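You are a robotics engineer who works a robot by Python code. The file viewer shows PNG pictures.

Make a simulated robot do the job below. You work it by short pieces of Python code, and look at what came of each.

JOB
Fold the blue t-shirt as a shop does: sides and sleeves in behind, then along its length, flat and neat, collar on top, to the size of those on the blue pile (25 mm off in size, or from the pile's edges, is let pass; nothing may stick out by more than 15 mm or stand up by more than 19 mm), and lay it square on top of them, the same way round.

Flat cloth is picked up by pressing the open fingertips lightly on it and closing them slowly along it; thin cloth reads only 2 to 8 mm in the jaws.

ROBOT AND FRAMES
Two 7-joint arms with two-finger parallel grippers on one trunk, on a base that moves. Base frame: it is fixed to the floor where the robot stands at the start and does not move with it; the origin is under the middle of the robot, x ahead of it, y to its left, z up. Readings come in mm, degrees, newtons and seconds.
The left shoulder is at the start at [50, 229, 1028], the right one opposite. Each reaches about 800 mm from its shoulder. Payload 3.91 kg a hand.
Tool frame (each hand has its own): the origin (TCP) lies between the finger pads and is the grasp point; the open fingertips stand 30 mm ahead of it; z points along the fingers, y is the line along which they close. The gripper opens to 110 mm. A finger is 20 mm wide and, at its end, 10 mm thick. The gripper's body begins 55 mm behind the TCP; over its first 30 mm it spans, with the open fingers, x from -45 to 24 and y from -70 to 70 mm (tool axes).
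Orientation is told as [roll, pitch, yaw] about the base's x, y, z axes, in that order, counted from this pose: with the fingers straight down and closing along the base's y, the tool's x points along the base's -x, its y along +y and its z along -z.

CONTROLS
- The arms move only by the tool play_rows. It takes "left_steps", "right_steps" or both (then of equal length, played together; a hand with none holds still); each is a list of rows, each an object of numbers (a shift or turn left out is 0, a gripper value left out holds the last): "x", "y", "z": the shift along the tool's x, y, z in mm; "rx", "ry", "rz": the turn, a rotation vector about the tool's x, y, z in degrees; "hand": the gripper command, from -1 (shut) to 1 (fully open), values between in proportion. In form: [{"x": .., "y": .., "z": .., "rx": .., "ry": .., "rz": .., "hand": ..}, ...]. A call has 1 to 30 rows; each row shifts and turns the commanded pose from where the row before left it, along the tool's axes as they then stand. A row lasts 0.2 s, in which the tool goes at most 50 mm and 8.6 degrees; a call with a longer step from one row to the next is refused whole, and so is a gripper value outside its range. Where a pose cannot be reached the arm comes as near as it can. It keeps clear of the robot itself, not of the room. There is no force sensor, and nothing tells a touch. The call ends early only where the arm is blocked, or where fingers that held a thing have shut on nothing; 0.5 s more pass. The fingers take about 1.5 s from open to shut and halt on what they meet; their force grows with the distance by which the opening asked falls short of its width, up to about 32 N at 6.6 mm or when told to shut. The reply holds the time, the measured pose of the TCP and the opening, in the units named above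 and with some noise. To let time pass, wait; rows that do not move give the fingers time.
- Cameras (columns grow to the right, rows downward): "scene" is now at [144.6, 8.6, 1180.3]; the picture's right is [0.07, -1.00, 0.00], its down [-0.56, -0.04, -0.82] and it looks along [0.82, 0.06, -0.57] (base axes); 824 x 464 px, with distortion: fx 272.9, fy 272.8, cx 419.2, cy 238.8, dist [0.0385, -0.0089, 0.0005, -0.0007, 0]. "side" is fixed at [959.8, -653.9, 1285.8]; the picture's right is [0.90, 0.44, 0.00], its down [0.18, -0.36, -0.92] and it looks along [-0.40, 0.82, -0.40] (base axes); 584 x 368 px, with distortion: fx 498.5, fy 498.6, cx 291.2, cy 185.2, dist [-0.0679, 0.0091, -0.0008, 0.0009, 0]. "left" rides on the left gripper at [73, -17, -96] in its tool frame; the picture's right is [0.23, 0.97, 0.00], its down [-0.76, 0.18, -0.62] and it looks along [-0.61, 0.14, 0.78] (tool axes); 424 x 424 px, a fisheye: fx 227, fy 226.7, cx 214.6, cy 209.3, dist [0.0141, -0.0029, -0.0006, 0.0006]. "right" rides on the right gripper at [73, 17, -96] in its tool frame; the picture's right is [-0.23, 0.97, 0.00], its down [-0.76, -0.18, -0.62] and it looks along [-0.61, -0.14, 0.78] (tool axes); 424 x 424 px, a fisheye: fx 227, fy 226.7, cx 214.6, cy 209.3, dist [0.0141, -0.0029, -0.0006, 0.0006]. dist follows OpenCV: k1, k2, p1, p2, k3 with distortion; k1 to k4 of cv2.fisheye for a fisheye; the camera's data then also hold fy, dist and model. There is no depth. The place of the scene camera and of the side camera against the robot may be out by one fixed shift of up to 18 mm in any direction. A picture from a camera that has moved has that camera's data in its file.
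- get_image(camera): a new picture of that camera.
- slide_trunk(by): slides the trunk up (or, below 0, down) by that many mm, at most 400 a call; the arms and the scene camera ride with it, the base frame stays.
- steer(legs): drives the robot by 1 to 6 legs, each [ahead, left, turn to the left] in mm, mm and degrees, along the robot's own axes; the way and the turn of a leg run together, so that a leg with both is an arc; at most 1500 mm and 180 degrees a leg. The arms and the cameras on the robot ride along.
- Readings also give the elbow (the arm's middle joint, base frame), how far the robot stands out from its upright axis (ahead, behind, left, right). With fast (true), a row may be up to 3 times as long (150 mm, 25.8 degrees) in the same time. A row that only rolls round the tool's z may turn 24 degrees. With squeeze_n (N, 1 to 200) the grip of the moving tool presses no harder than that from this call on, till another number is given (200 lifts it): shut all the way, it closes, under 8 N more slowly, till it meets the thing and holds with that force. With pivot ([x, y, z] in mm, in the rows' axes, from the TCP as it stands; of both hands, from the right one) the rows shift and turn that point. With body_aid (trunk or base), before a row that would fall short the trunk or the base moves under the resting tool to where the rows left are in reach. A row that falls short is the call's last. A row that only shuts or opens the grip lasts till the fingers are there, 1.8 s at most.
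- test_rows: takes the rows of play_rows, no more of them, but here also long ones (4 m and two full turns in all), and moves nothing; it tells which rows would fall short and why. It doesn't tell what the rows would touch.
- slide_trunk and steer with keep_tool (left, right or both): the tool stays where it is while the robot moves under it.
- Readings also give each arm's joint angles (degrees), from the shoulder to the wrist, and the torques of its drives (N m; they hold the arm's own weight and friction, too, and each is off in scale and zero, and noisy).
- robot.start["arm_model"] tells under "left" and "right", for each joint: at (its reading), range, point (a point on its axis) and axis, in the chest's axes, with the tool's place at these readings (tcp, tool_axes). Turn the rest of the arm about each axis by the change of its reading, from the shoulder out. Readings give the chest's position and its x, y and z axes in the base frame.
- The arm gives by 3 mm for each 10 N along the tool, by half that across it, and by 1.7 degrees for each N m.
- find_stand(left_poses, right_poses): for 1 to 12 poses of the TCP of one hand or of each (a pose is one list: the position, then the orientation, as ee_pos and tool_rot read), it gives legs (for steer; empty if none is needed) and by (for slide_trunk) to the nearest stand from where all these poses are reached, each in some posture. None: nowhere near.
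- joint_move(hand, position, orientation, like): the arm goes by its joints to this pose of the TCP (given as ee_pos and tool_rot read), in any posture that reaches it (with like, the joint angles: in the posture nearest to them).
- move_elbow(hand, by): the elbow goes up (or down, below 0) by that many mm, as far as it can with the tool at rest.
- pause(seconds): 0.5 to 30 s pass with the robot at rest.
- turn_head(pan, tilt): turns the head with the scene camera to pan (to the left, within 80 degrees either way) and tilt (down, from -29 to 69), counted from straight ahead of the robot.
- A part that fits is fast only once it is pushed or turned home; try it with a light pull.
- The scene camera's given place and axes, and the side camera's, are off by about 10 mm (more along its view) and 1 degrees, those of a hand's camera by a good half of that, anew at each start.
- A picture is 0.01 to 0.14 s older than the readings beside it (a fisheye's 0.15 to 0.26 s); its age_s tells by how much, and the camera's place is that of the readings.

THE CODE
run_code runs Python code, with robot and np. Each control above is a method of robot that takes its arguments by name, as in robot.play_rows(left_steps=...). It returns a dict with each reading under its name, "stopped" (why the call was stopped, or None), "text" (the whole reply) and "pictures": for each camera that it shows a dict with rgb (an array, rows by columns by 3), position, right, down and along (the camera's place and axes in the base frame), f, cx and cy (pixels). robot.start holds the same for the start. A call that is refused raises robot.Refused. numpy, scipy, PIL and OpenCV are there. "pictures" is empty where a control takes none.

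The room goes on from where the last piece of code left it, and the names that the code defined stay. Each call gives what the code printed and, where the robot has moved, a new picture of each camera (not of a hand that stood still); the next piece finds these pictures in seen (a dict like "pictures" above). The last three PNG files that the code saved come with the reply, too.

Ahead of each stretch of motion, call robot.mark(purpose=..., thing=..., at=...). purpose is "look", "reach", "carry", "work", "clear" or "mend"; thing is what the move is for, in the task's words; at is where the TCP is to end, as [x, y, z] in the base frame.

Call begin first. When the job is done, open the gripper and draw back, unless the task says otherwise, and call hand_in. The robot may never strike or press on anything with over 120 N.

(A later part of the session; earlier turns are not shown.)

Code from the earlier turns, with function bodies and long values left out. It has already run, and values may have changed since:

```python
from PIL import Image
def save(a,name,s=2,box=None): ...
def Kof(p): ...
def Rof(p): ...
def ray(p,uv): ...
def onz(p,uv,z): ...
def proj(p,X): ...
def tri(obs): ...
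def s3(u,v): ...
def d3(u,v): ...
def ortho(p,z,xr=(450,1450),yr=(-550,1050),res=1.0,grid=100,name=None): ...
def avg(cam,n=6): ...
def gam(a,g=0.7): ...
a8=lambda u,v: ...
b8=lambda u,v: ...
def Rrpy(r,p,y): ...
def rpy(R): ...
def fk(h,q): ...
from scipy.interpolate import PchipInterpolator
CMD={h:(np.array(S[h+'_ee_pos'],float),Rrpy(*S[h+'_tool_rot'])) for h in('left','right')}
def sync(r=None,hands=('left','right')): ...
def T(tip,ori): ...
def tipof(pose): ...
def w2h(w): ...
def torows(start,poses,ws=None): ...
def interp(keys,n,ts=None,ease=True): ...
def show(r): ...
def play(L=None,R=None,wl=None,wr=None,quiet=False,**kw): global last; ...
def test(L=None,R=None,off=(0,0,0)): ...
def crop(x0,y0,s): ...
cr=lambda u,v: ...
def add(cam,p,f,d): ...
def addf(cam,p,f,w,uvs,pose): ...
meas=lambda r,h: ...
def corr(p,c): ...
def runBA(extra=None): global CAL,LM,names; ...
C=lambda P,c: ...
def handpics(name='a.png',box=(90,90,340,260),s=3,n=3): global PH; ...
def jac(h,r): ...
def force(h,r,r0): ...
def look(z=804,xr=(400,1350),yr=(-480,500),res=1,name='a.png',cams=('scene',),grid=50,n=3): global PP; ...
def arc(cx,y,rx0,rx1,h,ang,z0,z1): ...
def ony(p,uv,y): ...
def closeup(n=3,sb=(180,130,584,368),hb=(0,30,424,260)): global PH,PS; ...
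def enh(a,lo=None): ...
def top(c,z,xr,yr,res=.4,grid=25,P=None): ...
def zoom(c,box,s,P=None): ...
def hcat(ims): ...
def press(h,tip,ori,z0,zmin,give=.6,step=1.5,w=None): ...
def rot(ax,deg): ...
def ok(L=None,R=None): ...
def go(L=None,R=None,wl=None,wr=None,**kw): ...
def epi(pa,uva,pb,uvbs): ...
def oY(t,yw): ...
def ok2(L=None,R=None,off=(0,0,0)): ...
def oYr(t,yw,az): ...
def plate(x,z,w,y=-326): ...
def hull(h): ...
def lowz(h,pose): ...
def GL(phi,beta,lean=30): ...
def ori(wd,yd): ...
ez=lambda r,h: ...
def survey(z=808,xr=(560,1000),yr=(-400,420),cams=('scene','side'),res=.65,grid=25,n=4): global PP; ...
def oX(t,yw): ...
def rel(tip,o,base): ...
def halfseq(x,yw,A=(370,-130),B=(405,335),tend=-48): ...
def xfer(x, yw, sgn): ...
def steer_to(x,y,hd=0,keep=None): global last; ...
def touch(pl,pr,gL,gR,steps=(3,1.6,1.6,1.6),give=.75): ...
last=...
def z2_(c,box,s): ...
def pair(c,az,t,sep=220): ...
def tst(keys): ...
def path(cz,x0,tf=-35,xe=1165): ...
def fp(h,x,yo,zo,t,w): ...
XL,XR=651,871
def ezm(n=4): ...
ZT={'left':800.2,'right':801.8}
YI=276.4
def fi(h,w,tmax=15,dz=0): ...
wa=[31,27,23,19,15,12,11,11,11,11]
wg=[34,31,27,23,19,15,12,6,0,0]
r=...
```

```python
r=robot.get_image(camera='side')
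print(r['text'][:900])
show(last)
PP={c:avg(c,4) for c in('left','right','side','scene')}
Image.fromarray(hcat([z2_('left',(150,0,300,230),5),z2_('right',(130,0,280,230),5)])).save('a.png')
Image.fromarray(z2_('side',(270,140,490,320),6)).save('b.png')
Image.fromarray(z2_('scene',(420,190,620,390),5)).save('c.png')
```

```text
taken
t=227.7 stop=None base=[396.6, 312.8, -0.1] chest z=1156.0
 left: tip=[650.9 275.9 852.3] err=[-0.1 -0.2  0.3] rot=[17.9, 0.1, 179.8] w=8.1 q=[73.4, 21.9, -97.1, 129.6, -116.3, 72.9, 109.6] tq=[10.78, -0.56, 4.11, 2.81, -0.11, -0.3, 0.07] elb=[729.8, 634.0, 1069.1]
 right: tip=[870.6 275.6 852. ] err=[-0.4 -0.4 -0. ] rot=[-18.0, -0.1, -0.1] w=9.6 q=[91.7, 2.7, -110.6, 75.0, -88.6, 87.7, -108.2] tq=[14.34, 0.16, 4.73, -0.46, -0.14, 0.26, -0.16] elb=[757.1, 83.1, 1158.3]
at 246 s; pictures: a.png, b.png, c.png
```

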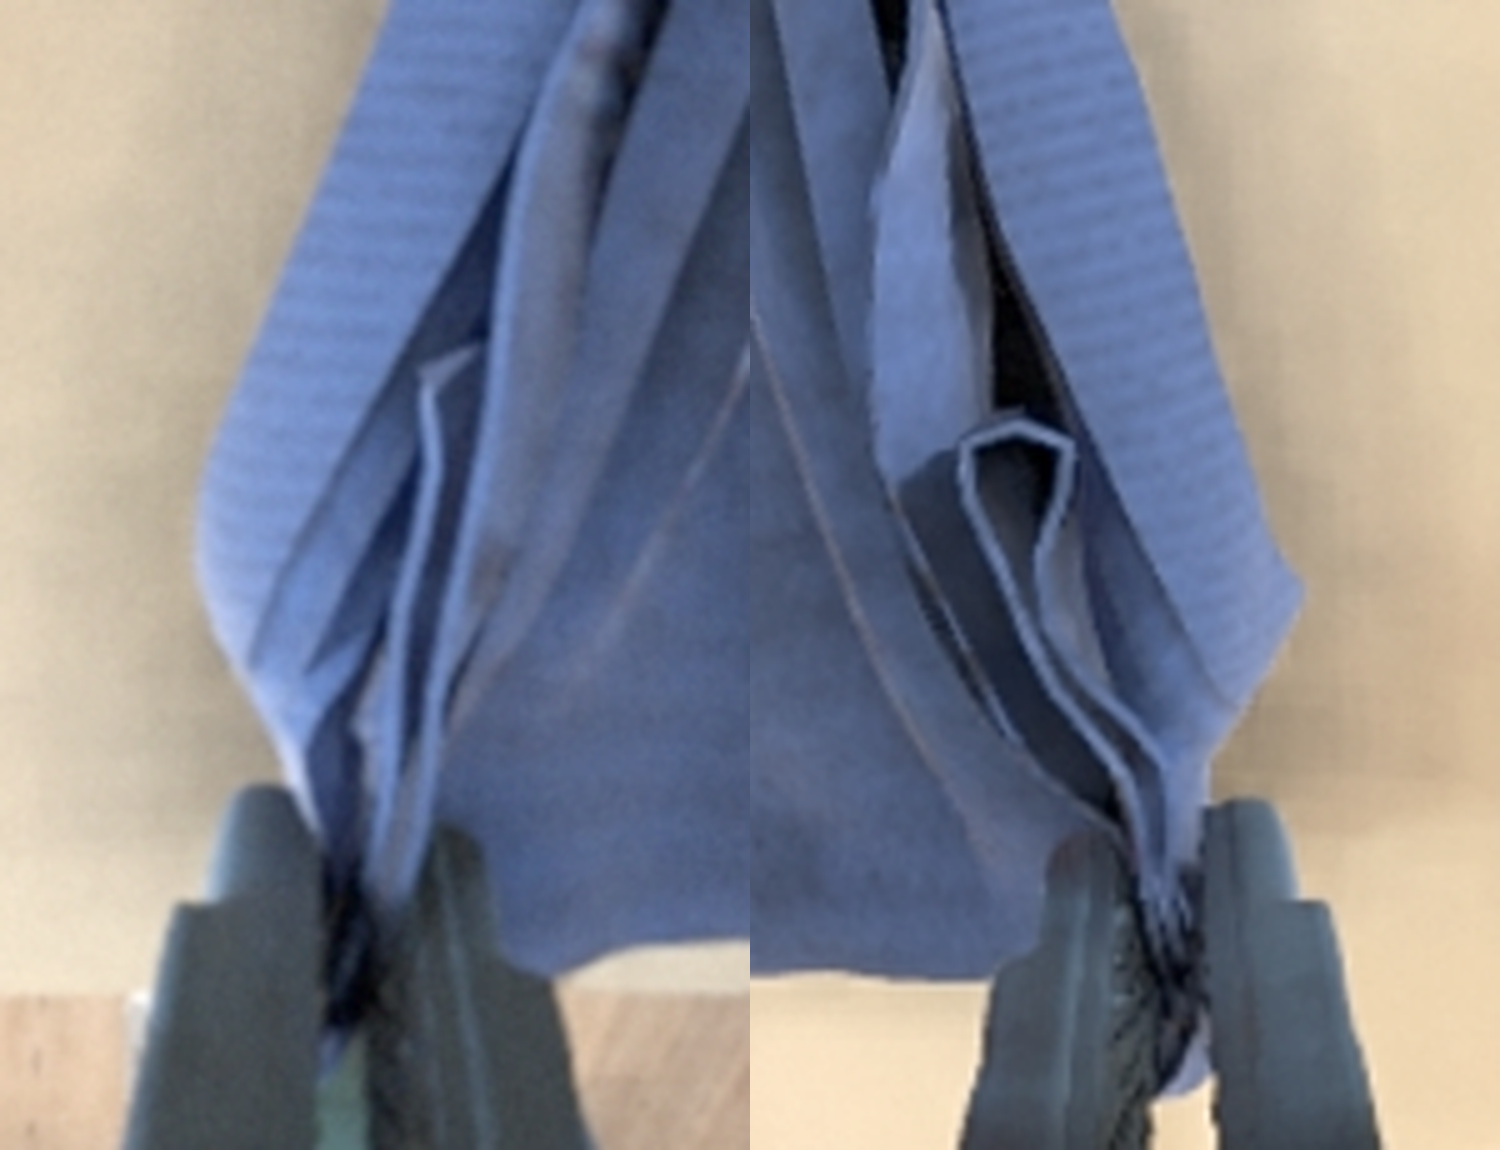

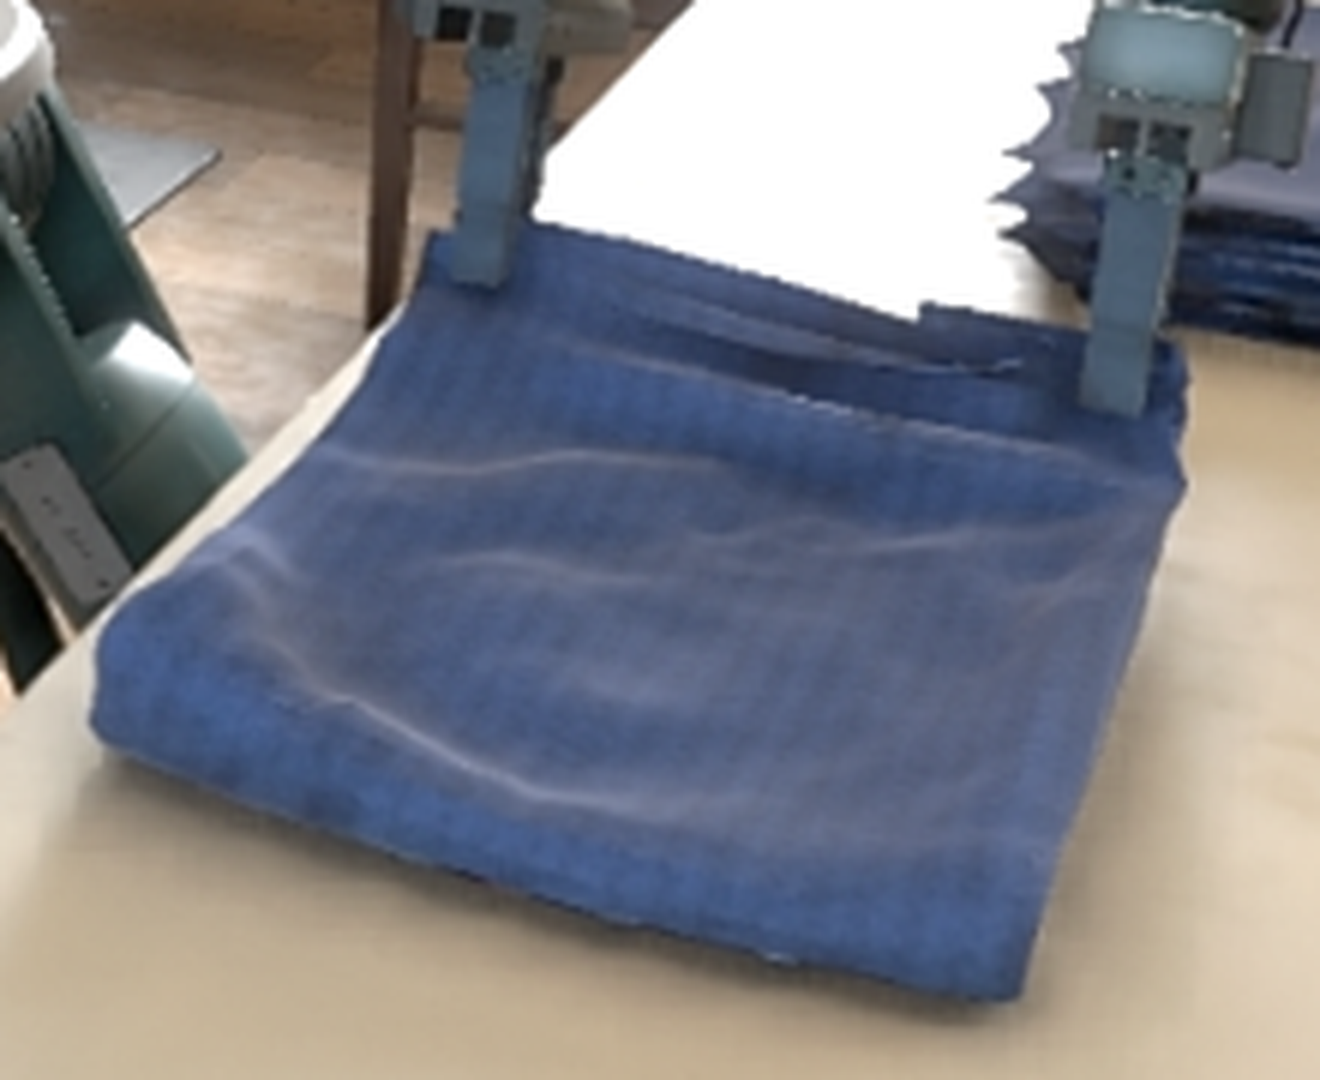

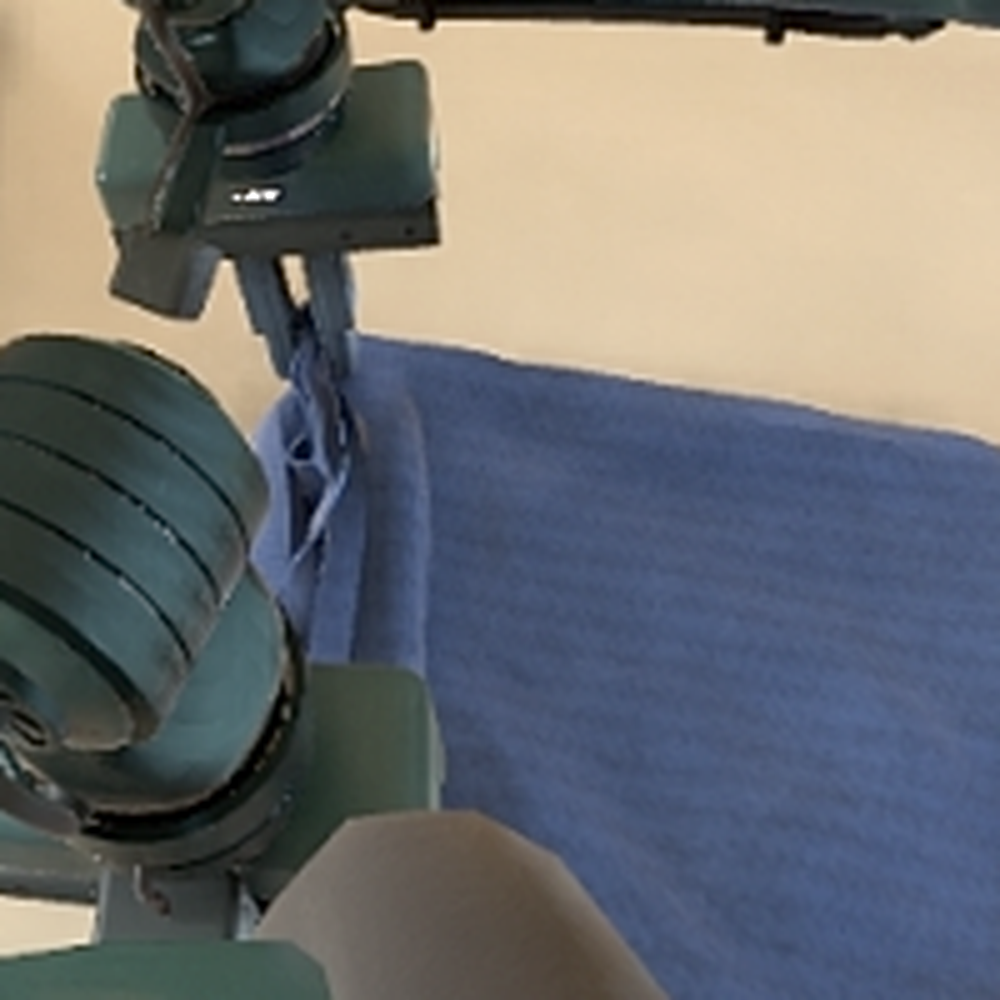

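```python
def ppath(keys,n,ts=None,sep=220):
    "keys: (x,y,z,az,t) incl. the start"
    K=np.array(keys,float); ts=np.linspace(0,1,len(K)) if ts is None else np.array(ts,float)/ts[-1]
    P=PchipInterpolator(ts,K); u=np.arange(1,n+1)/n; u=np.clip(0.3*u+0.7*(0.5-0.5*np.cos(np.pi*u)),0,1)
    ps=[pair(k[:3],k[3],k[4],sep) for k in P(u)]
    return [p[0] for p in ps],[p[1] for p in ps]
robot.mark(purpose='carry',thing='folded blue t-shirt',at=[775,245,1165])
L,R=ppath([(761,276,852,0,18),(763,258,950,0,12),(768,247,1045,0,5),(775,245,1135,0,0)],20)
r=go(L,R)
PP={c:avg(c,1) for c in('side',)}
Image.fromarray(z2_('side',(270,20,490,300),4)).save('a.png')
```

```text
t=251.3 stop=None base=[396.6, 312.8, -0.1] chest z=1155.5
 left: tip=[ 665.3  244.1 1135.4] err=[ 0.4 -0.8  0.4] rot=[0.2, -0.2, 179.8] w=8.1 q=[116.5, 3.2, -75.2, 101.8, -60.3, 98.8, 104.4] tq=[10.37, 1.95, 4.24, -2.65, -0.03, -0.03, 0.03] elb=[723.1, 535.0, 1299.0]
 right: tip=[ 885.5  244.5 1135.7] err=[ 0.6 -0.4  0.7] rot=[-0.1, 0.1, 0.1] w=9.6 q=[114.9, 17.5, -90.6, 74.4, -68.6, 102.8, -121.0] tq=[14.03, 0.49, 4.9, -1.21, -0.03, -0.15, -0.05] elb=[720.1, 4.9, 1282.1]
at 252 s; pictures: scene, right, left, side, a.png
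```

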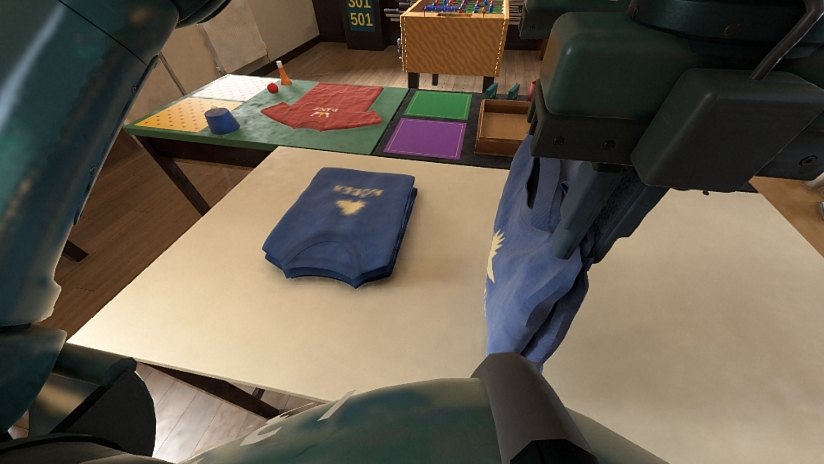

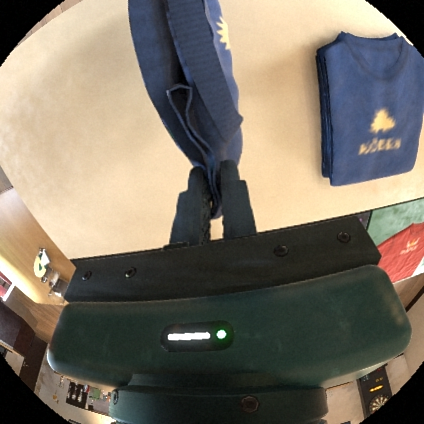

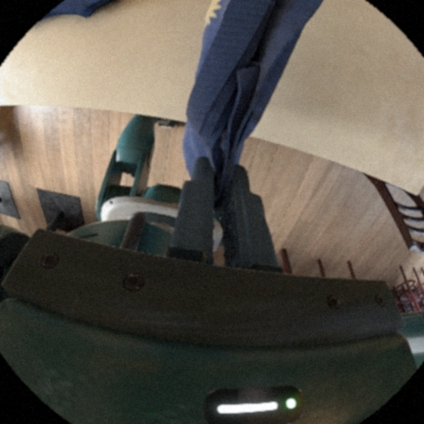

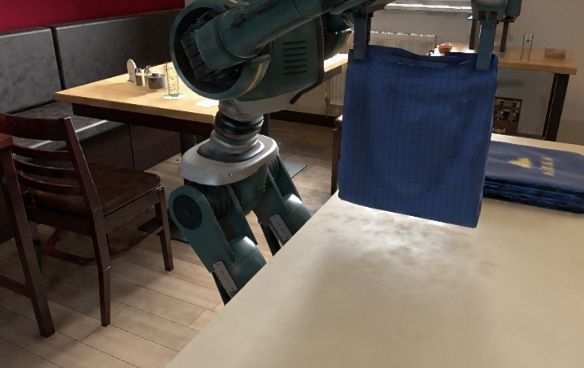

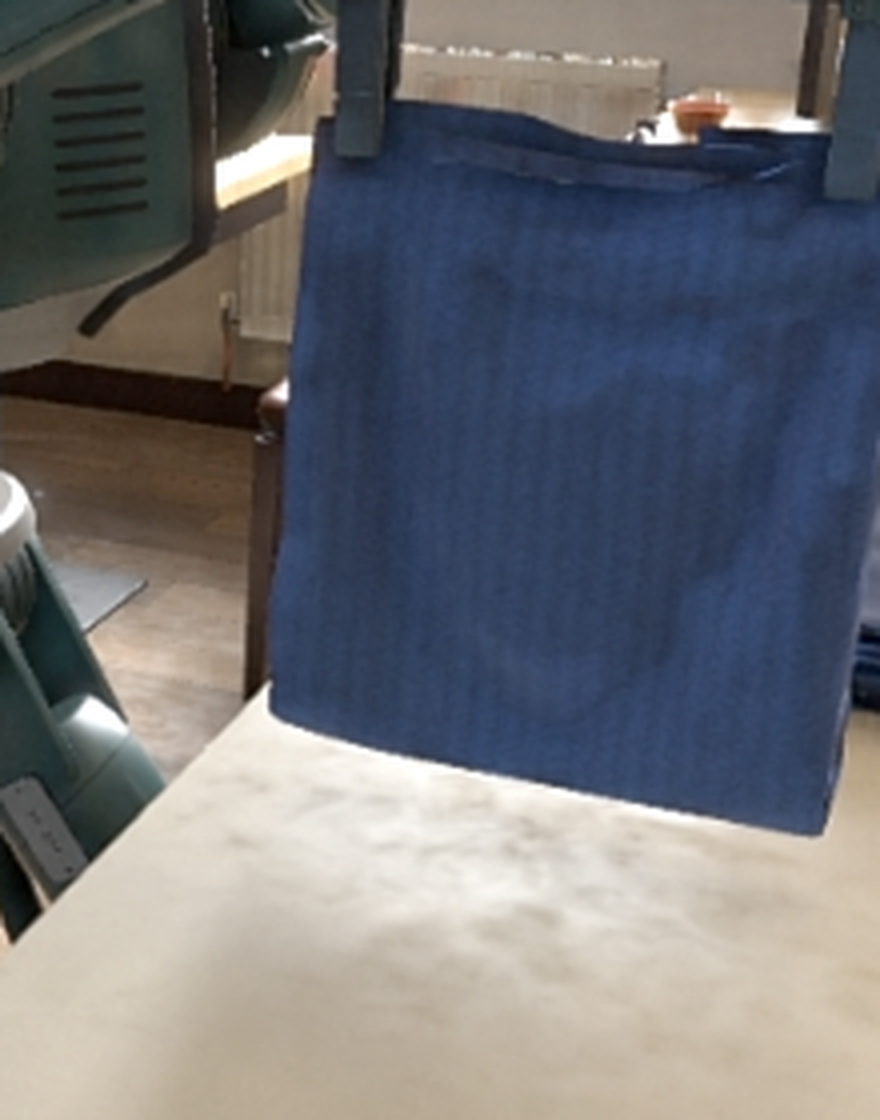

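```python
PP={c:dict(seen[c]) for c in seen} if 'right' in seen else {c:avg(c,1) for c in('scene','side','right')}
PH1=dict(PP)
p=C(PP,'side'); cr=crop(270,20,4)
print('bottom',ony(p,[cr(272,715),cr(550,785),cr(825,833)],240))
print('tips',ony(p,[cr(360,157),cr(850,200)],231))
print('sides',ony(p,[cr(318,120),cr(290,400),cr(872,520)],240))
Image.fromarray(hcat([top('scene',850,(740,1200),(420,800),.5,25),top('right',850,(740,1200),(420,800),.5,25)])).save('a.png')
Image.fromarray(z2_('scene',(240,150,440,300),7)).save('b.png')
show(last)
```

```text
bottom [[638. 240. 837.]
 [788. 240. 830.]
 [921. 240. 835.]]
tips [[ 672.  231. 1133.]
 [ 889.  231. 1134.]]
sides [[ 647.  240. 1147.]
 [ 640.  240. 1010.]
 [ 918.  240.  993.]]
t=251.3 stop=None base=[396.6, 312.8, -0.1] chest z=1155.5
 left: tip=[ 665.3  244.1 1135.4] err=[ 0.4 -0.8  0.4] rot=[0.2, -0.2, 179.8] w=8.1 q=[116.5, 3.2, -75.2, 101.8, -60.3, 98.8, 104.4] tq=[10.37, 1.95, 4.24, -2.65, -0.03, -0.03, 0.03] elb=[723.1, 535.0, 1299.0]
 right: tip=[ 885.5  244.5 1135.7] err=[ 0.6 -0.4  0.7] rot=[-0.1, 0.1, 0.1] w=9.6 q=[114.9, 17.5, -90.6, 74.4, -68.6, 102.8, -121.0] tq=[14.03, 0.49, 4.9, -1.21, -0.03, -0.15, -0.05] elb=[720.1, 4.9, 1282.1]
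at 252 s; pictures: a.png, b.png
```

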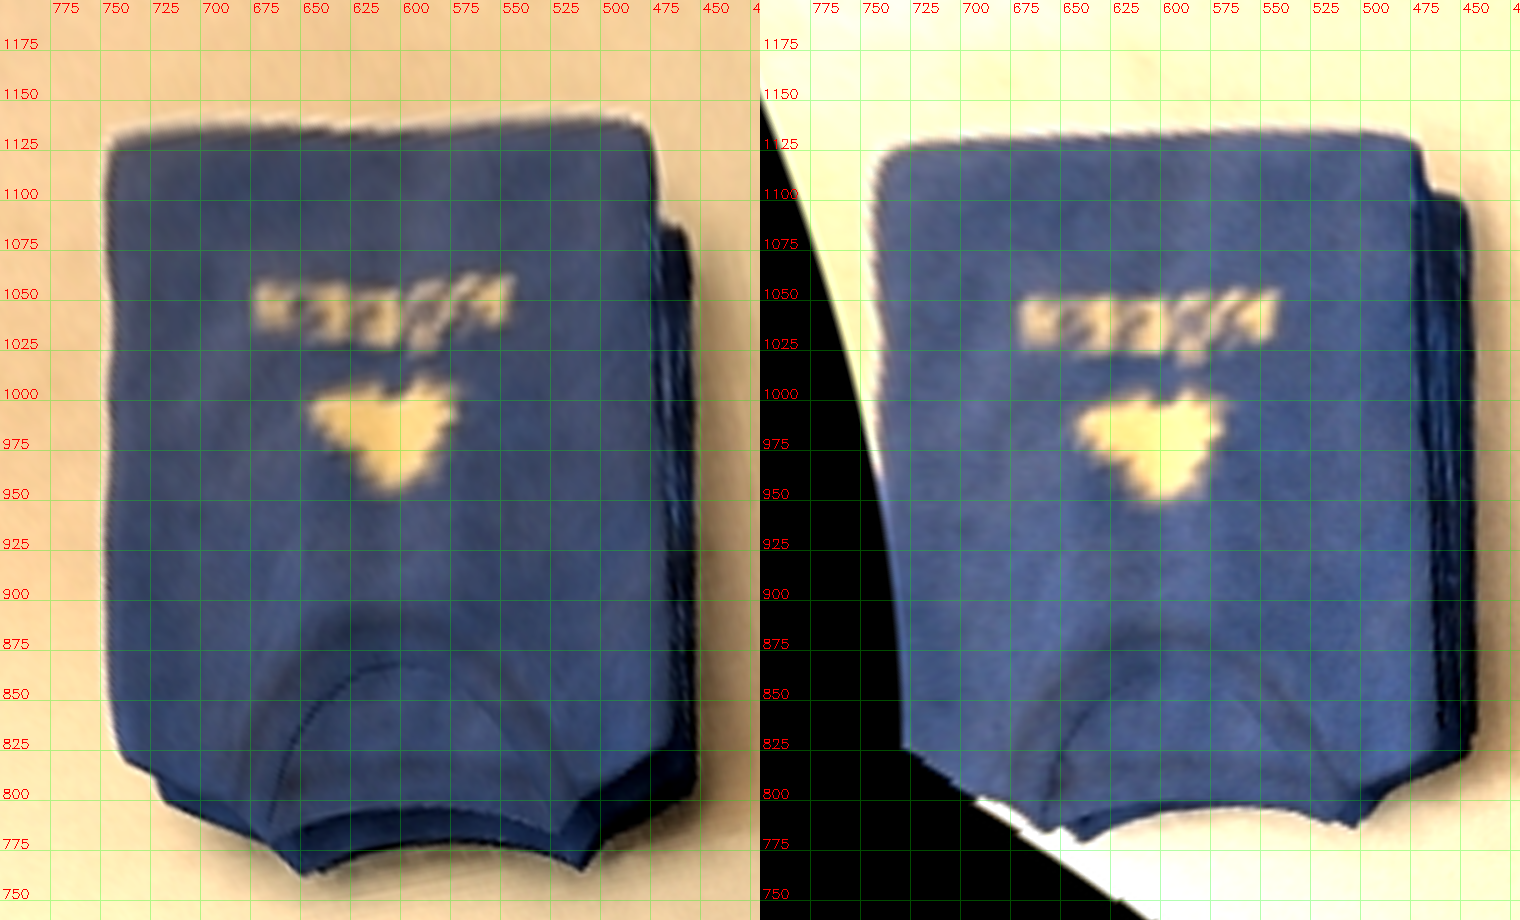

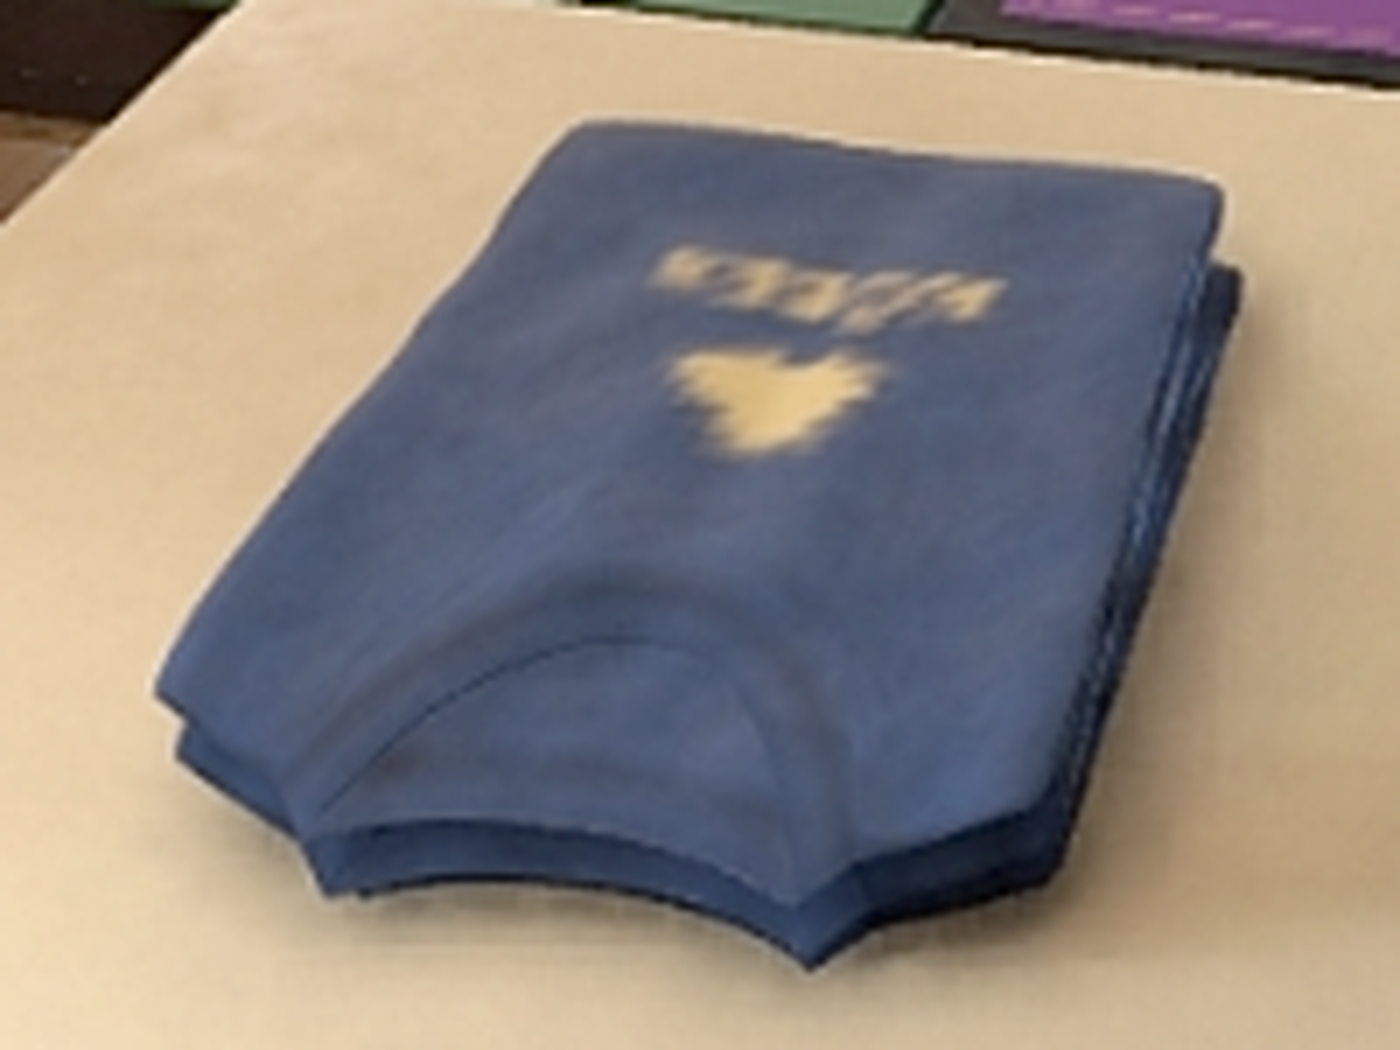

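```python
L,R=ppath([(775,245,1135,0,0),(815,268,1165,-30,-3),(875,295,1180,-62,-9),(960,313,1182,-90,-16)],22)
o,t=ok2(L,R); print(o,t[:400])
if o:
    robot.mark(purpose='carry',thing='folded blue t-shirt to the blue pile',at=[995,606,1210])
    r=go(L,R)
    if not r['stopped'] and min(r['left_gripper_width'],r['right_gripper_width'])>5:
        r=steer_to(432,606,0)
```

```text
True every row is in reach
t=257.1 stop=None base=[396.6, 312.8, -0.1] chest z=1155.9
 left: tip=[ 961.3  422.3 1182. ] err=[ 1.4 -0.8  0.1] rot=[-15.9, -0.2, 90.1] w=7.8 q=[118.4, 21.4, -91.2, 69.3, -80.4, 97.4, -41.4] tq=[15.81, 0.43, 4.1, -1.26, -0.47, -0.25, 0.02] elb=[709.0, 630.9, 1295.8]
 right: tip=[ 960.9  203.  1182.6] err=[0.9 0.1 0.6] rot=[16.0, -0.2, -90.0] w=9.0 q=[122.9, 19.5, -99.1, 68.5, -74.2, 92.9, -42.0] tq=[14.91, 0.33, 4.54, -1.94, -0.31, -0.19, 0.04] elb=[699.0, -6.1, 1316.0]
t=260.9 stop=None base=[429.9, 599.4, 0.2] chest z=1156.1
 left: tip=[ 993.6  716.8 1182.3] err=[ 33.7 293.6   0.4] rot=[-15.9, -0.2, 90.6] w=7.8 q=[118.4, 21.4, -91.2, 69.4, -80.4, 97.4, -41.3] tq=[15.93, 0.17, 4.14, -1.71, -0.42, -0.16, -0.01] elb=[740.0, 924.0, 1296.1]
 right: tip=[ 995.4  497.1 1182.4] err=[ 35.4 294.1   0.4] rot=[16.0, -0.2, -89.5] w=9.0 q=[122.9, 19.5, -99.1, 68.6, -74.2, 92.9, -42.1] tq=[14.42, 0.53, 4.63, -2.01, -0.26, -0.18, 0.04] elb=[736.0, 285.8, 1316.0]
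at 261 s; pictures: scene, right, left, side
```

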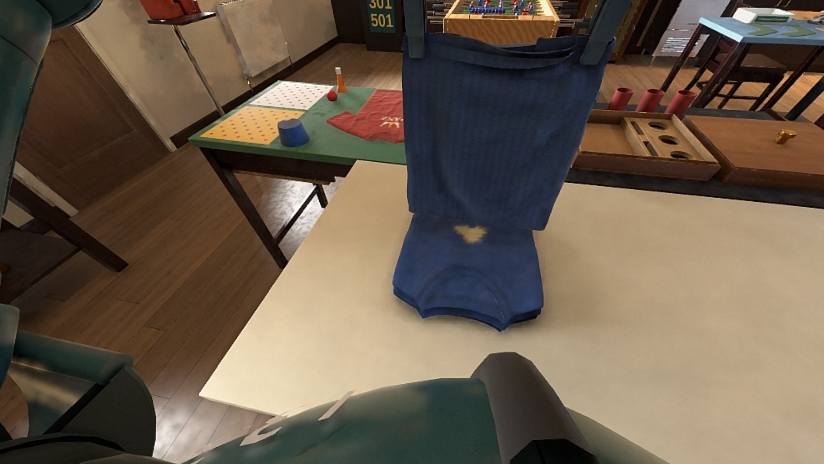

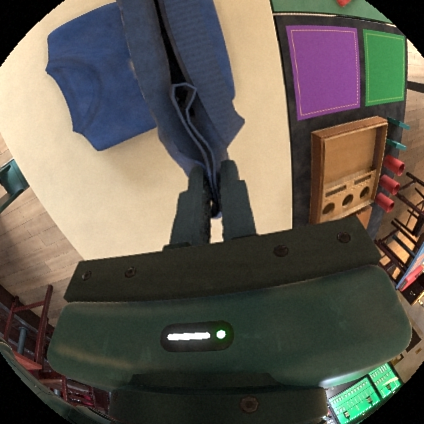

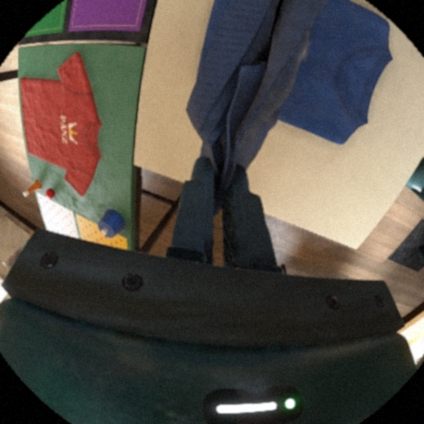

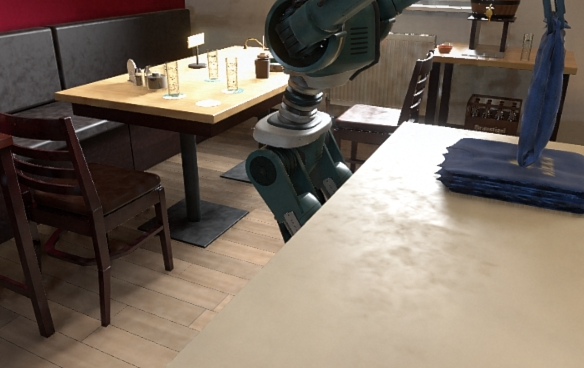

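```python
PP={c:dict(seen[c]) for c in seen}; print(PP.keys()); PH2=dict(PP)
Image.fromarray(hcat([top(c,845,(750,1030),(430,790),.6,25) for c in('scene','left','right')])).save('a.png')
Image.fromarray(z2_('scene',(370,10,630,345),4)).save('b.png')
Image.fromarray(z2_('side',(424,0,584,220),6)).save('c.png')
```

```text
dict_keys(['scene', 'right', 'left', 'side'])
at 261 s; pictures: a.png, b.png, c.png
```

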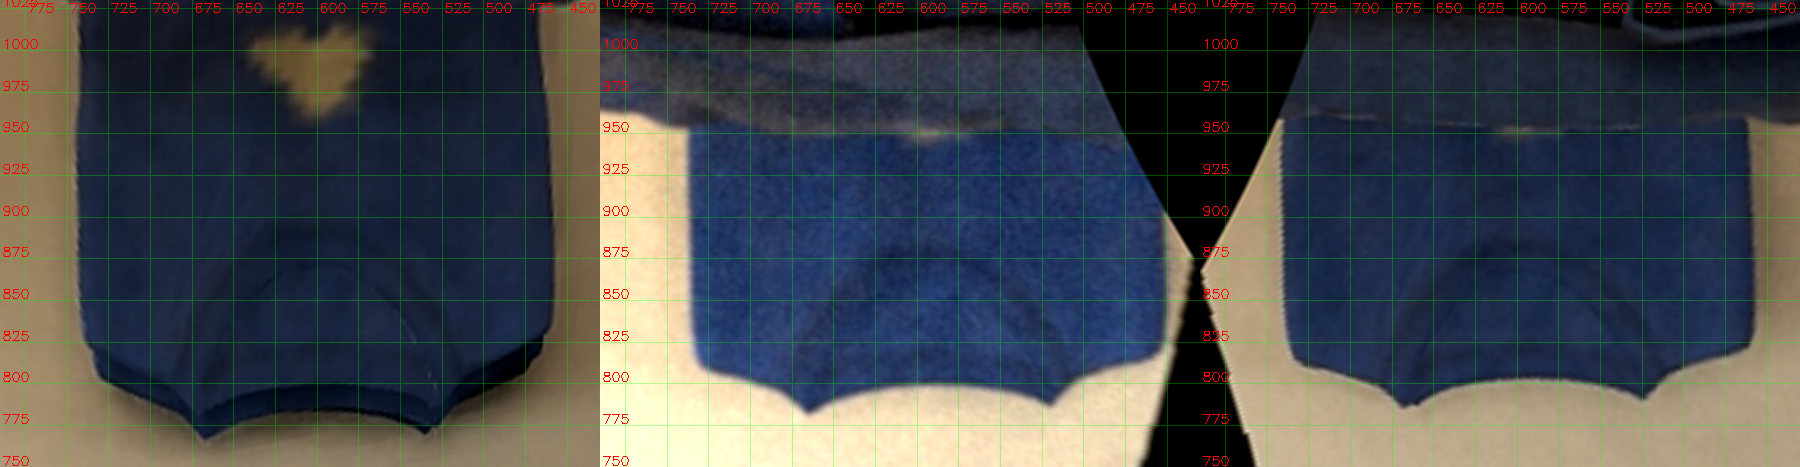

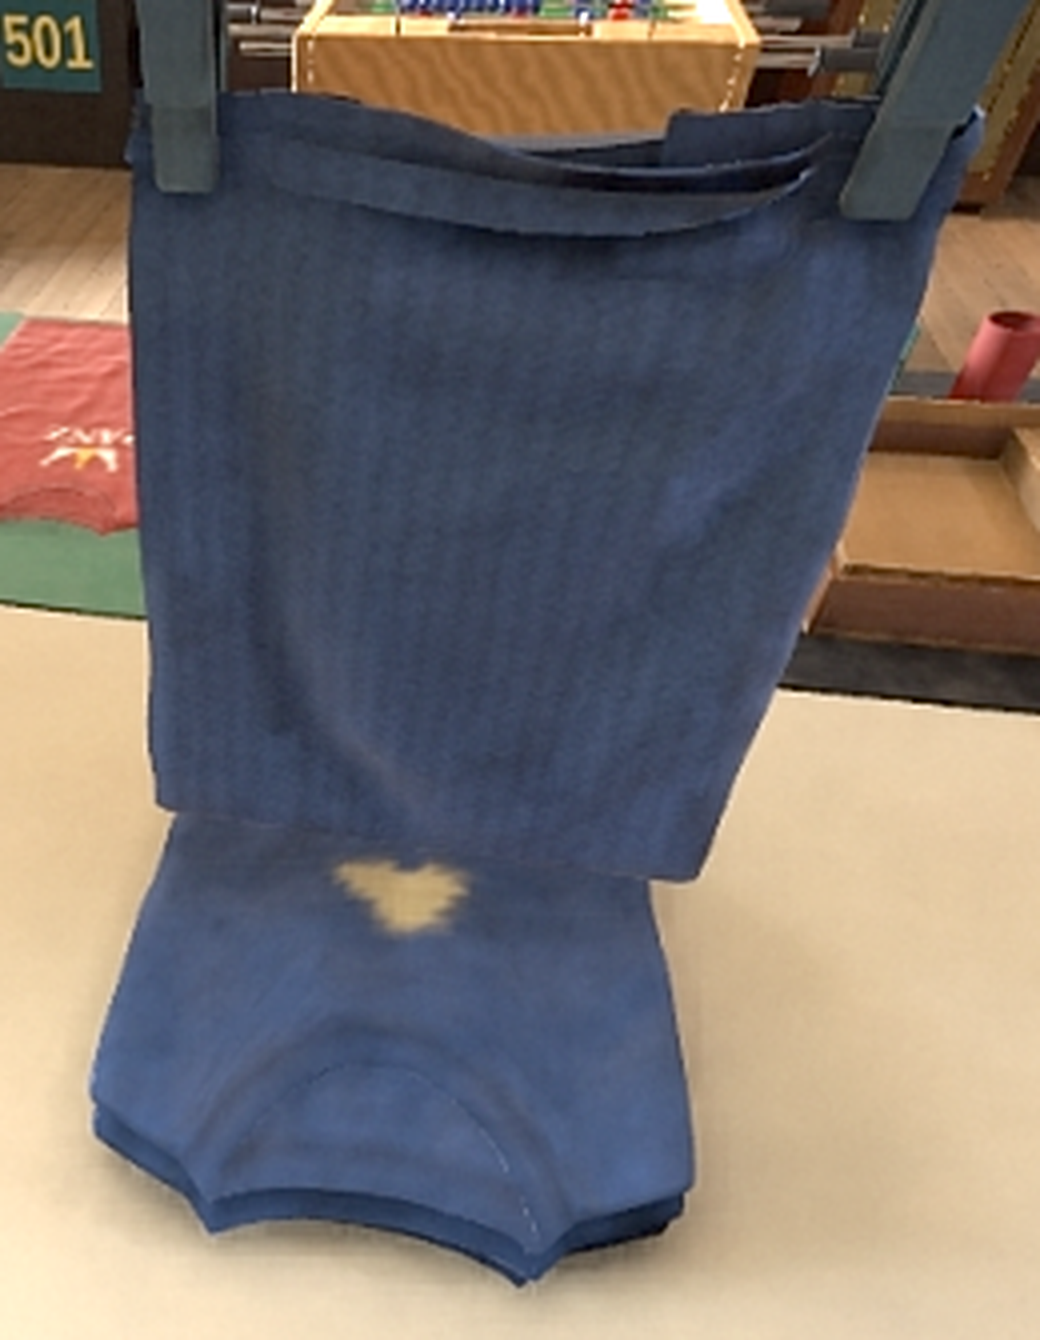

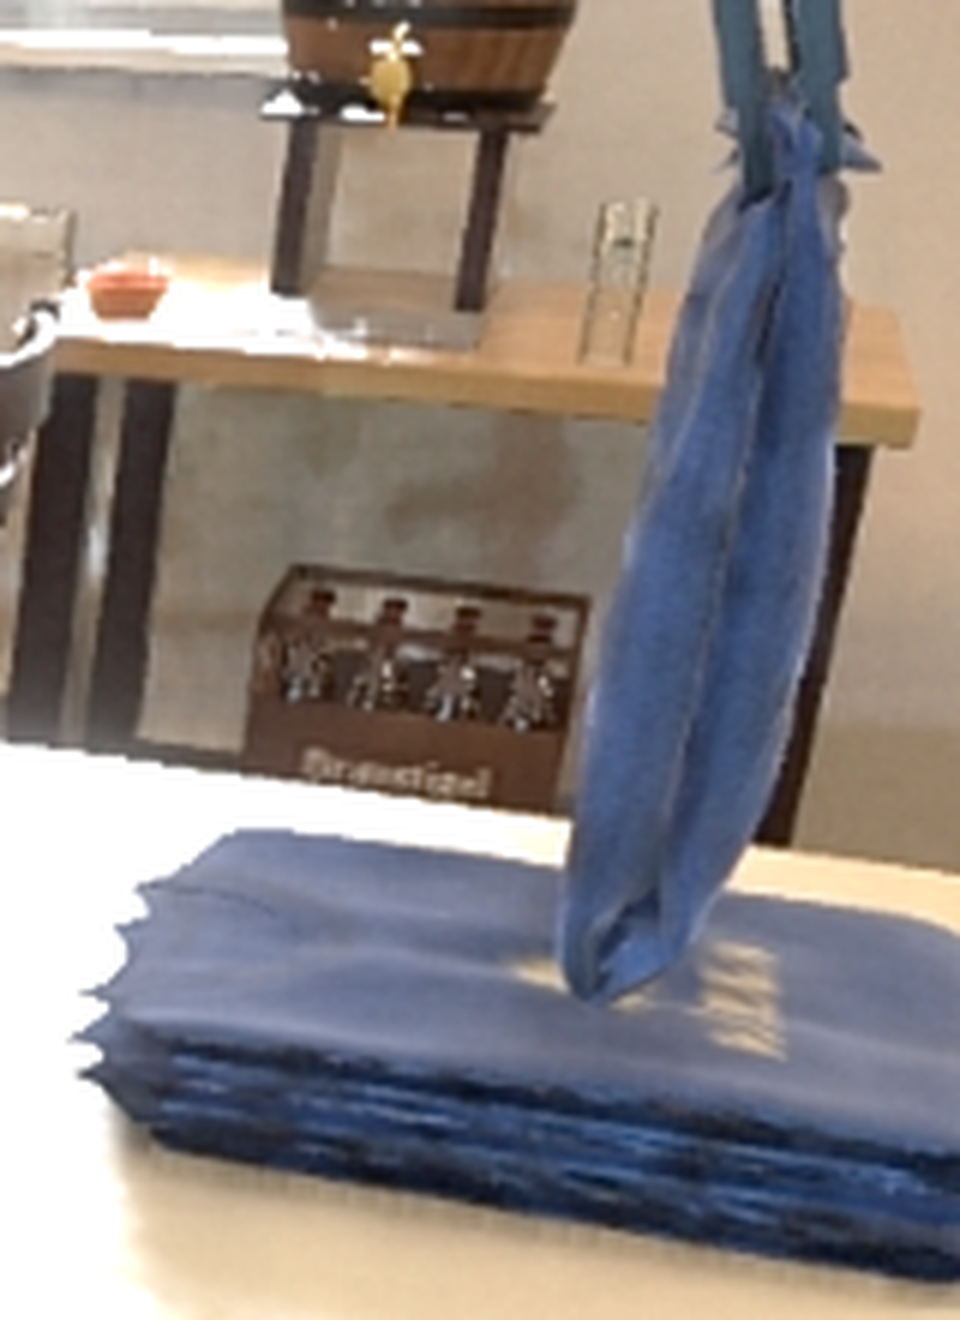

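```python
c0=(tipof(CMD['left'])+tipof(CMD['right']))/2; print(c0)
K=[(c0[0],c0[1],c0[2],-89.5,-16),(1090,607,1176,-89,-27),(1152,607,1160,-88.8,-34),(1160,607,1140,-88.8,-34)]
L1,R1=ppath(K,16,[0,1,2,2.7])
K2=[K[-1],(1138,607,1124,-88.8,-33),(1090,606,1100,-88.8,-31),(1022,605,1052,-88.8,-32),(968,604,1003,-88.8,-37),(920,603,953,-88.8,-45),(884,602,905,-88.8,-52),(858,601,872,-88.8,-56)]
print(ok2(L1,R1))
print(ok2(L1[3::4]+[pair(k[:3],k[3],k[4])[0] for k in K2[1:]],R1[3::4]+[pair(k[:3],k[3],k[4])[1] for k in K2[1:]]))
robot.mark(purpose='carry',thing='folded blue t-shirt onto the blue pile',at=[1143,607,1165])
r=go(L1,R1)
PP={c:avg(c,1) for c in('scene','left','right')}
Image.fromarray(z2_('scene',(370,10,630,345),4)).save('b.png')
```

```text
[ 994.49347776  606.92913728 1182.35513065]
(True, 'every row is in reach')
(True, 'every row is in reach')
t=264.9 stop=None base=[429.9, 599.7, 0.2] chest z=1156.1
 left: tip=[1157.8  717.8 1139.5] err=[ 0.1  0.9 -0.6] rot=[-34.1, 0.2, 91.4] w=7.8 q=[108.3, 7.4, -94.9, 38.3, -94.9, 73.6, -56.8] tq=[19.24, 1.09, 3.15, -1.22, -0.54, -0.51, 0.03] elb=[775.1, 850.1, 1252.0]
 right: tip=[1162.4  497.6 1139.4] err=[ 0.1  0.6 -0.6] rot=[34.0, 0.0, -89.1] w=9.0 q=[110.0, 4.8, -101.5, 34.6, -87.3, 71.2, -59.7] tq=[17.84, 0.16, 2.97, -1.8, -0.32, -0.53, -0.05] elb=[776.0, 365.0, 1258.0]
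at 265 s; pictures: scene, right, left, side, b.png
```

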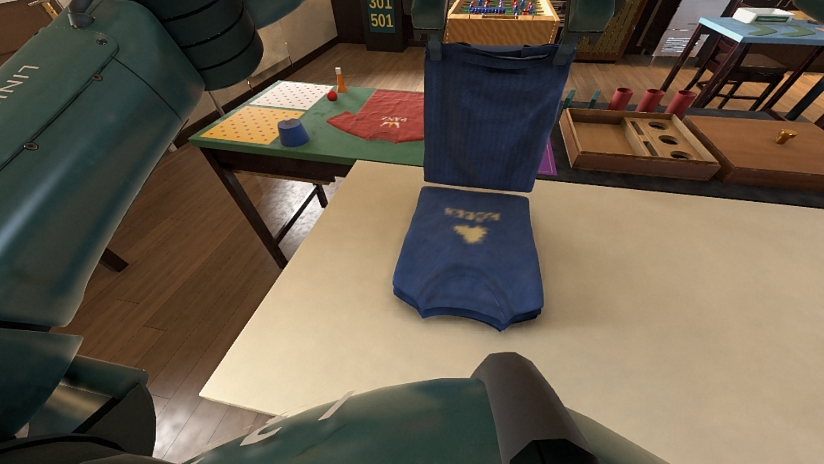

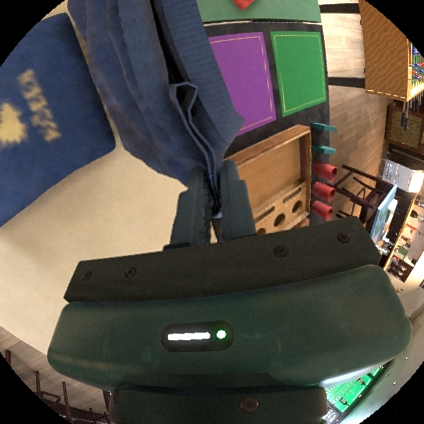

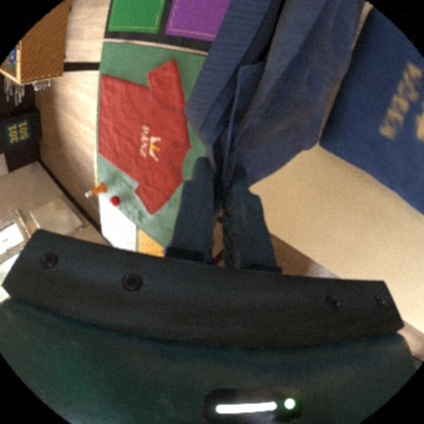

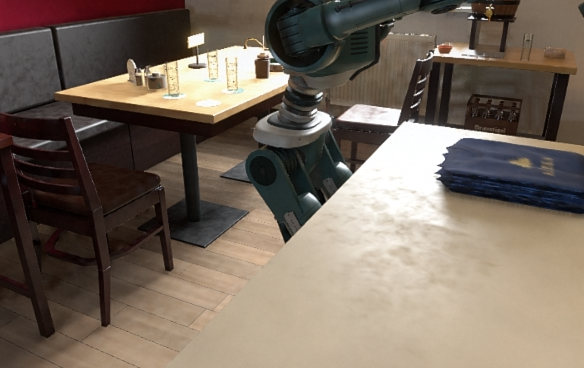

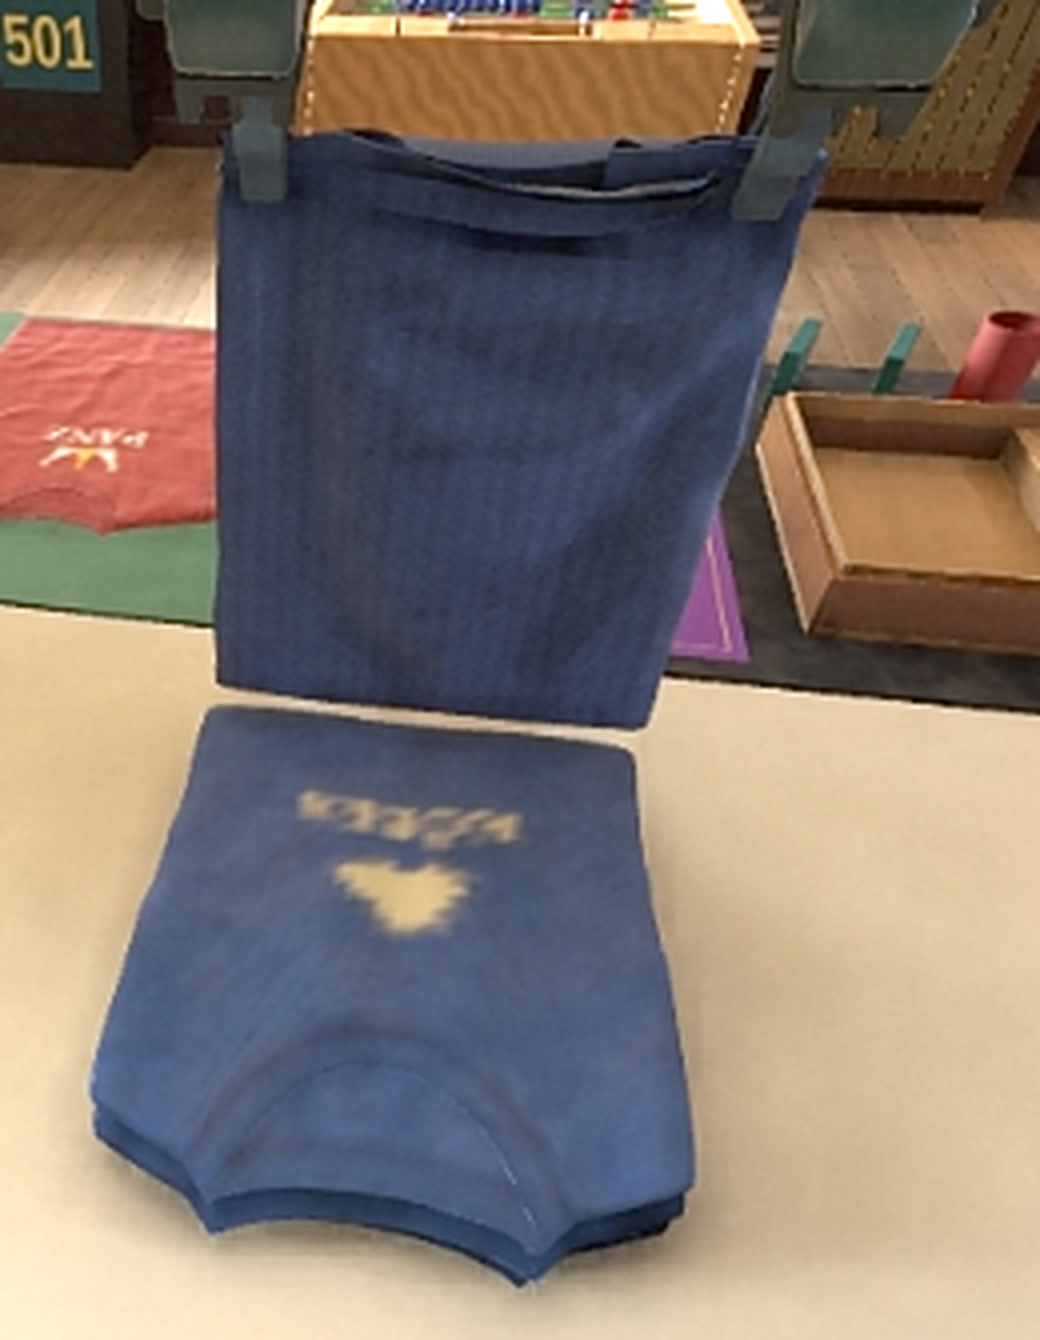

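```python
K2=[(1160,607,1140,-88.8,-34),(1130,611,1131,-88.8,-33),(1086,610,1102,-88.8,-31),(1020,608,1052,-88.8,-32),(968,606,1003,-88.8,-37),(922,604,953,-88.8,-45)]
d=np.r_[0,np.cumsum(np.linalg.norm(np.diff(np.array(K2)[:,:3],axis=0),axis=1))]
L2,R2=ppath(K2,22,d)
robot.mark(purpose='carry',thing='folded blue t-shirt onto the blue pile',at=[833,601,889])
r=go(L2,R2)
PP={c:avg(c,1) for c in('scene','side')}
Image.fromarray(z2_('scene',(370,110,630,345),4)).save('b.png')
Image.fromarray(z2_('side',(424,60,584,220),6)).save('c.png')
```

```text
t=270.1 stop=None base=[429.9, 599.7, 0.2] chest z=1156.9
 left: tip=[919.3 714.3 953. ] err=[-0.4  0.3 -0. ] rot=[-45.0, -0.1, 91.3] w=7.8 q=[100.8, 35.9, -111.5, 126.4, -138.2, 77.9, 12.4] tq=[13.02, -0.26, 4.48, -0.04, -0.88, 0.07, 0.02] elb=[738.0, 996.0, 1199.1]
 right: tip=[924.4 494.8 952.9] err=[ 0.1  0.6 -0.1] rot=[45.1, 0.2, -88.6] w=8.7 q=[108.0, 33.0, -119.3, 125.6, -136.8, 71.3, 16.1] tq=[11.69, -1.02, 4.97, -0.26, -0.54, 0.18, -0.1] elb=[743.1, 217.0, 1230.9]
at 272 s; pictures: scene, right, left, side, b.png, c.png
```

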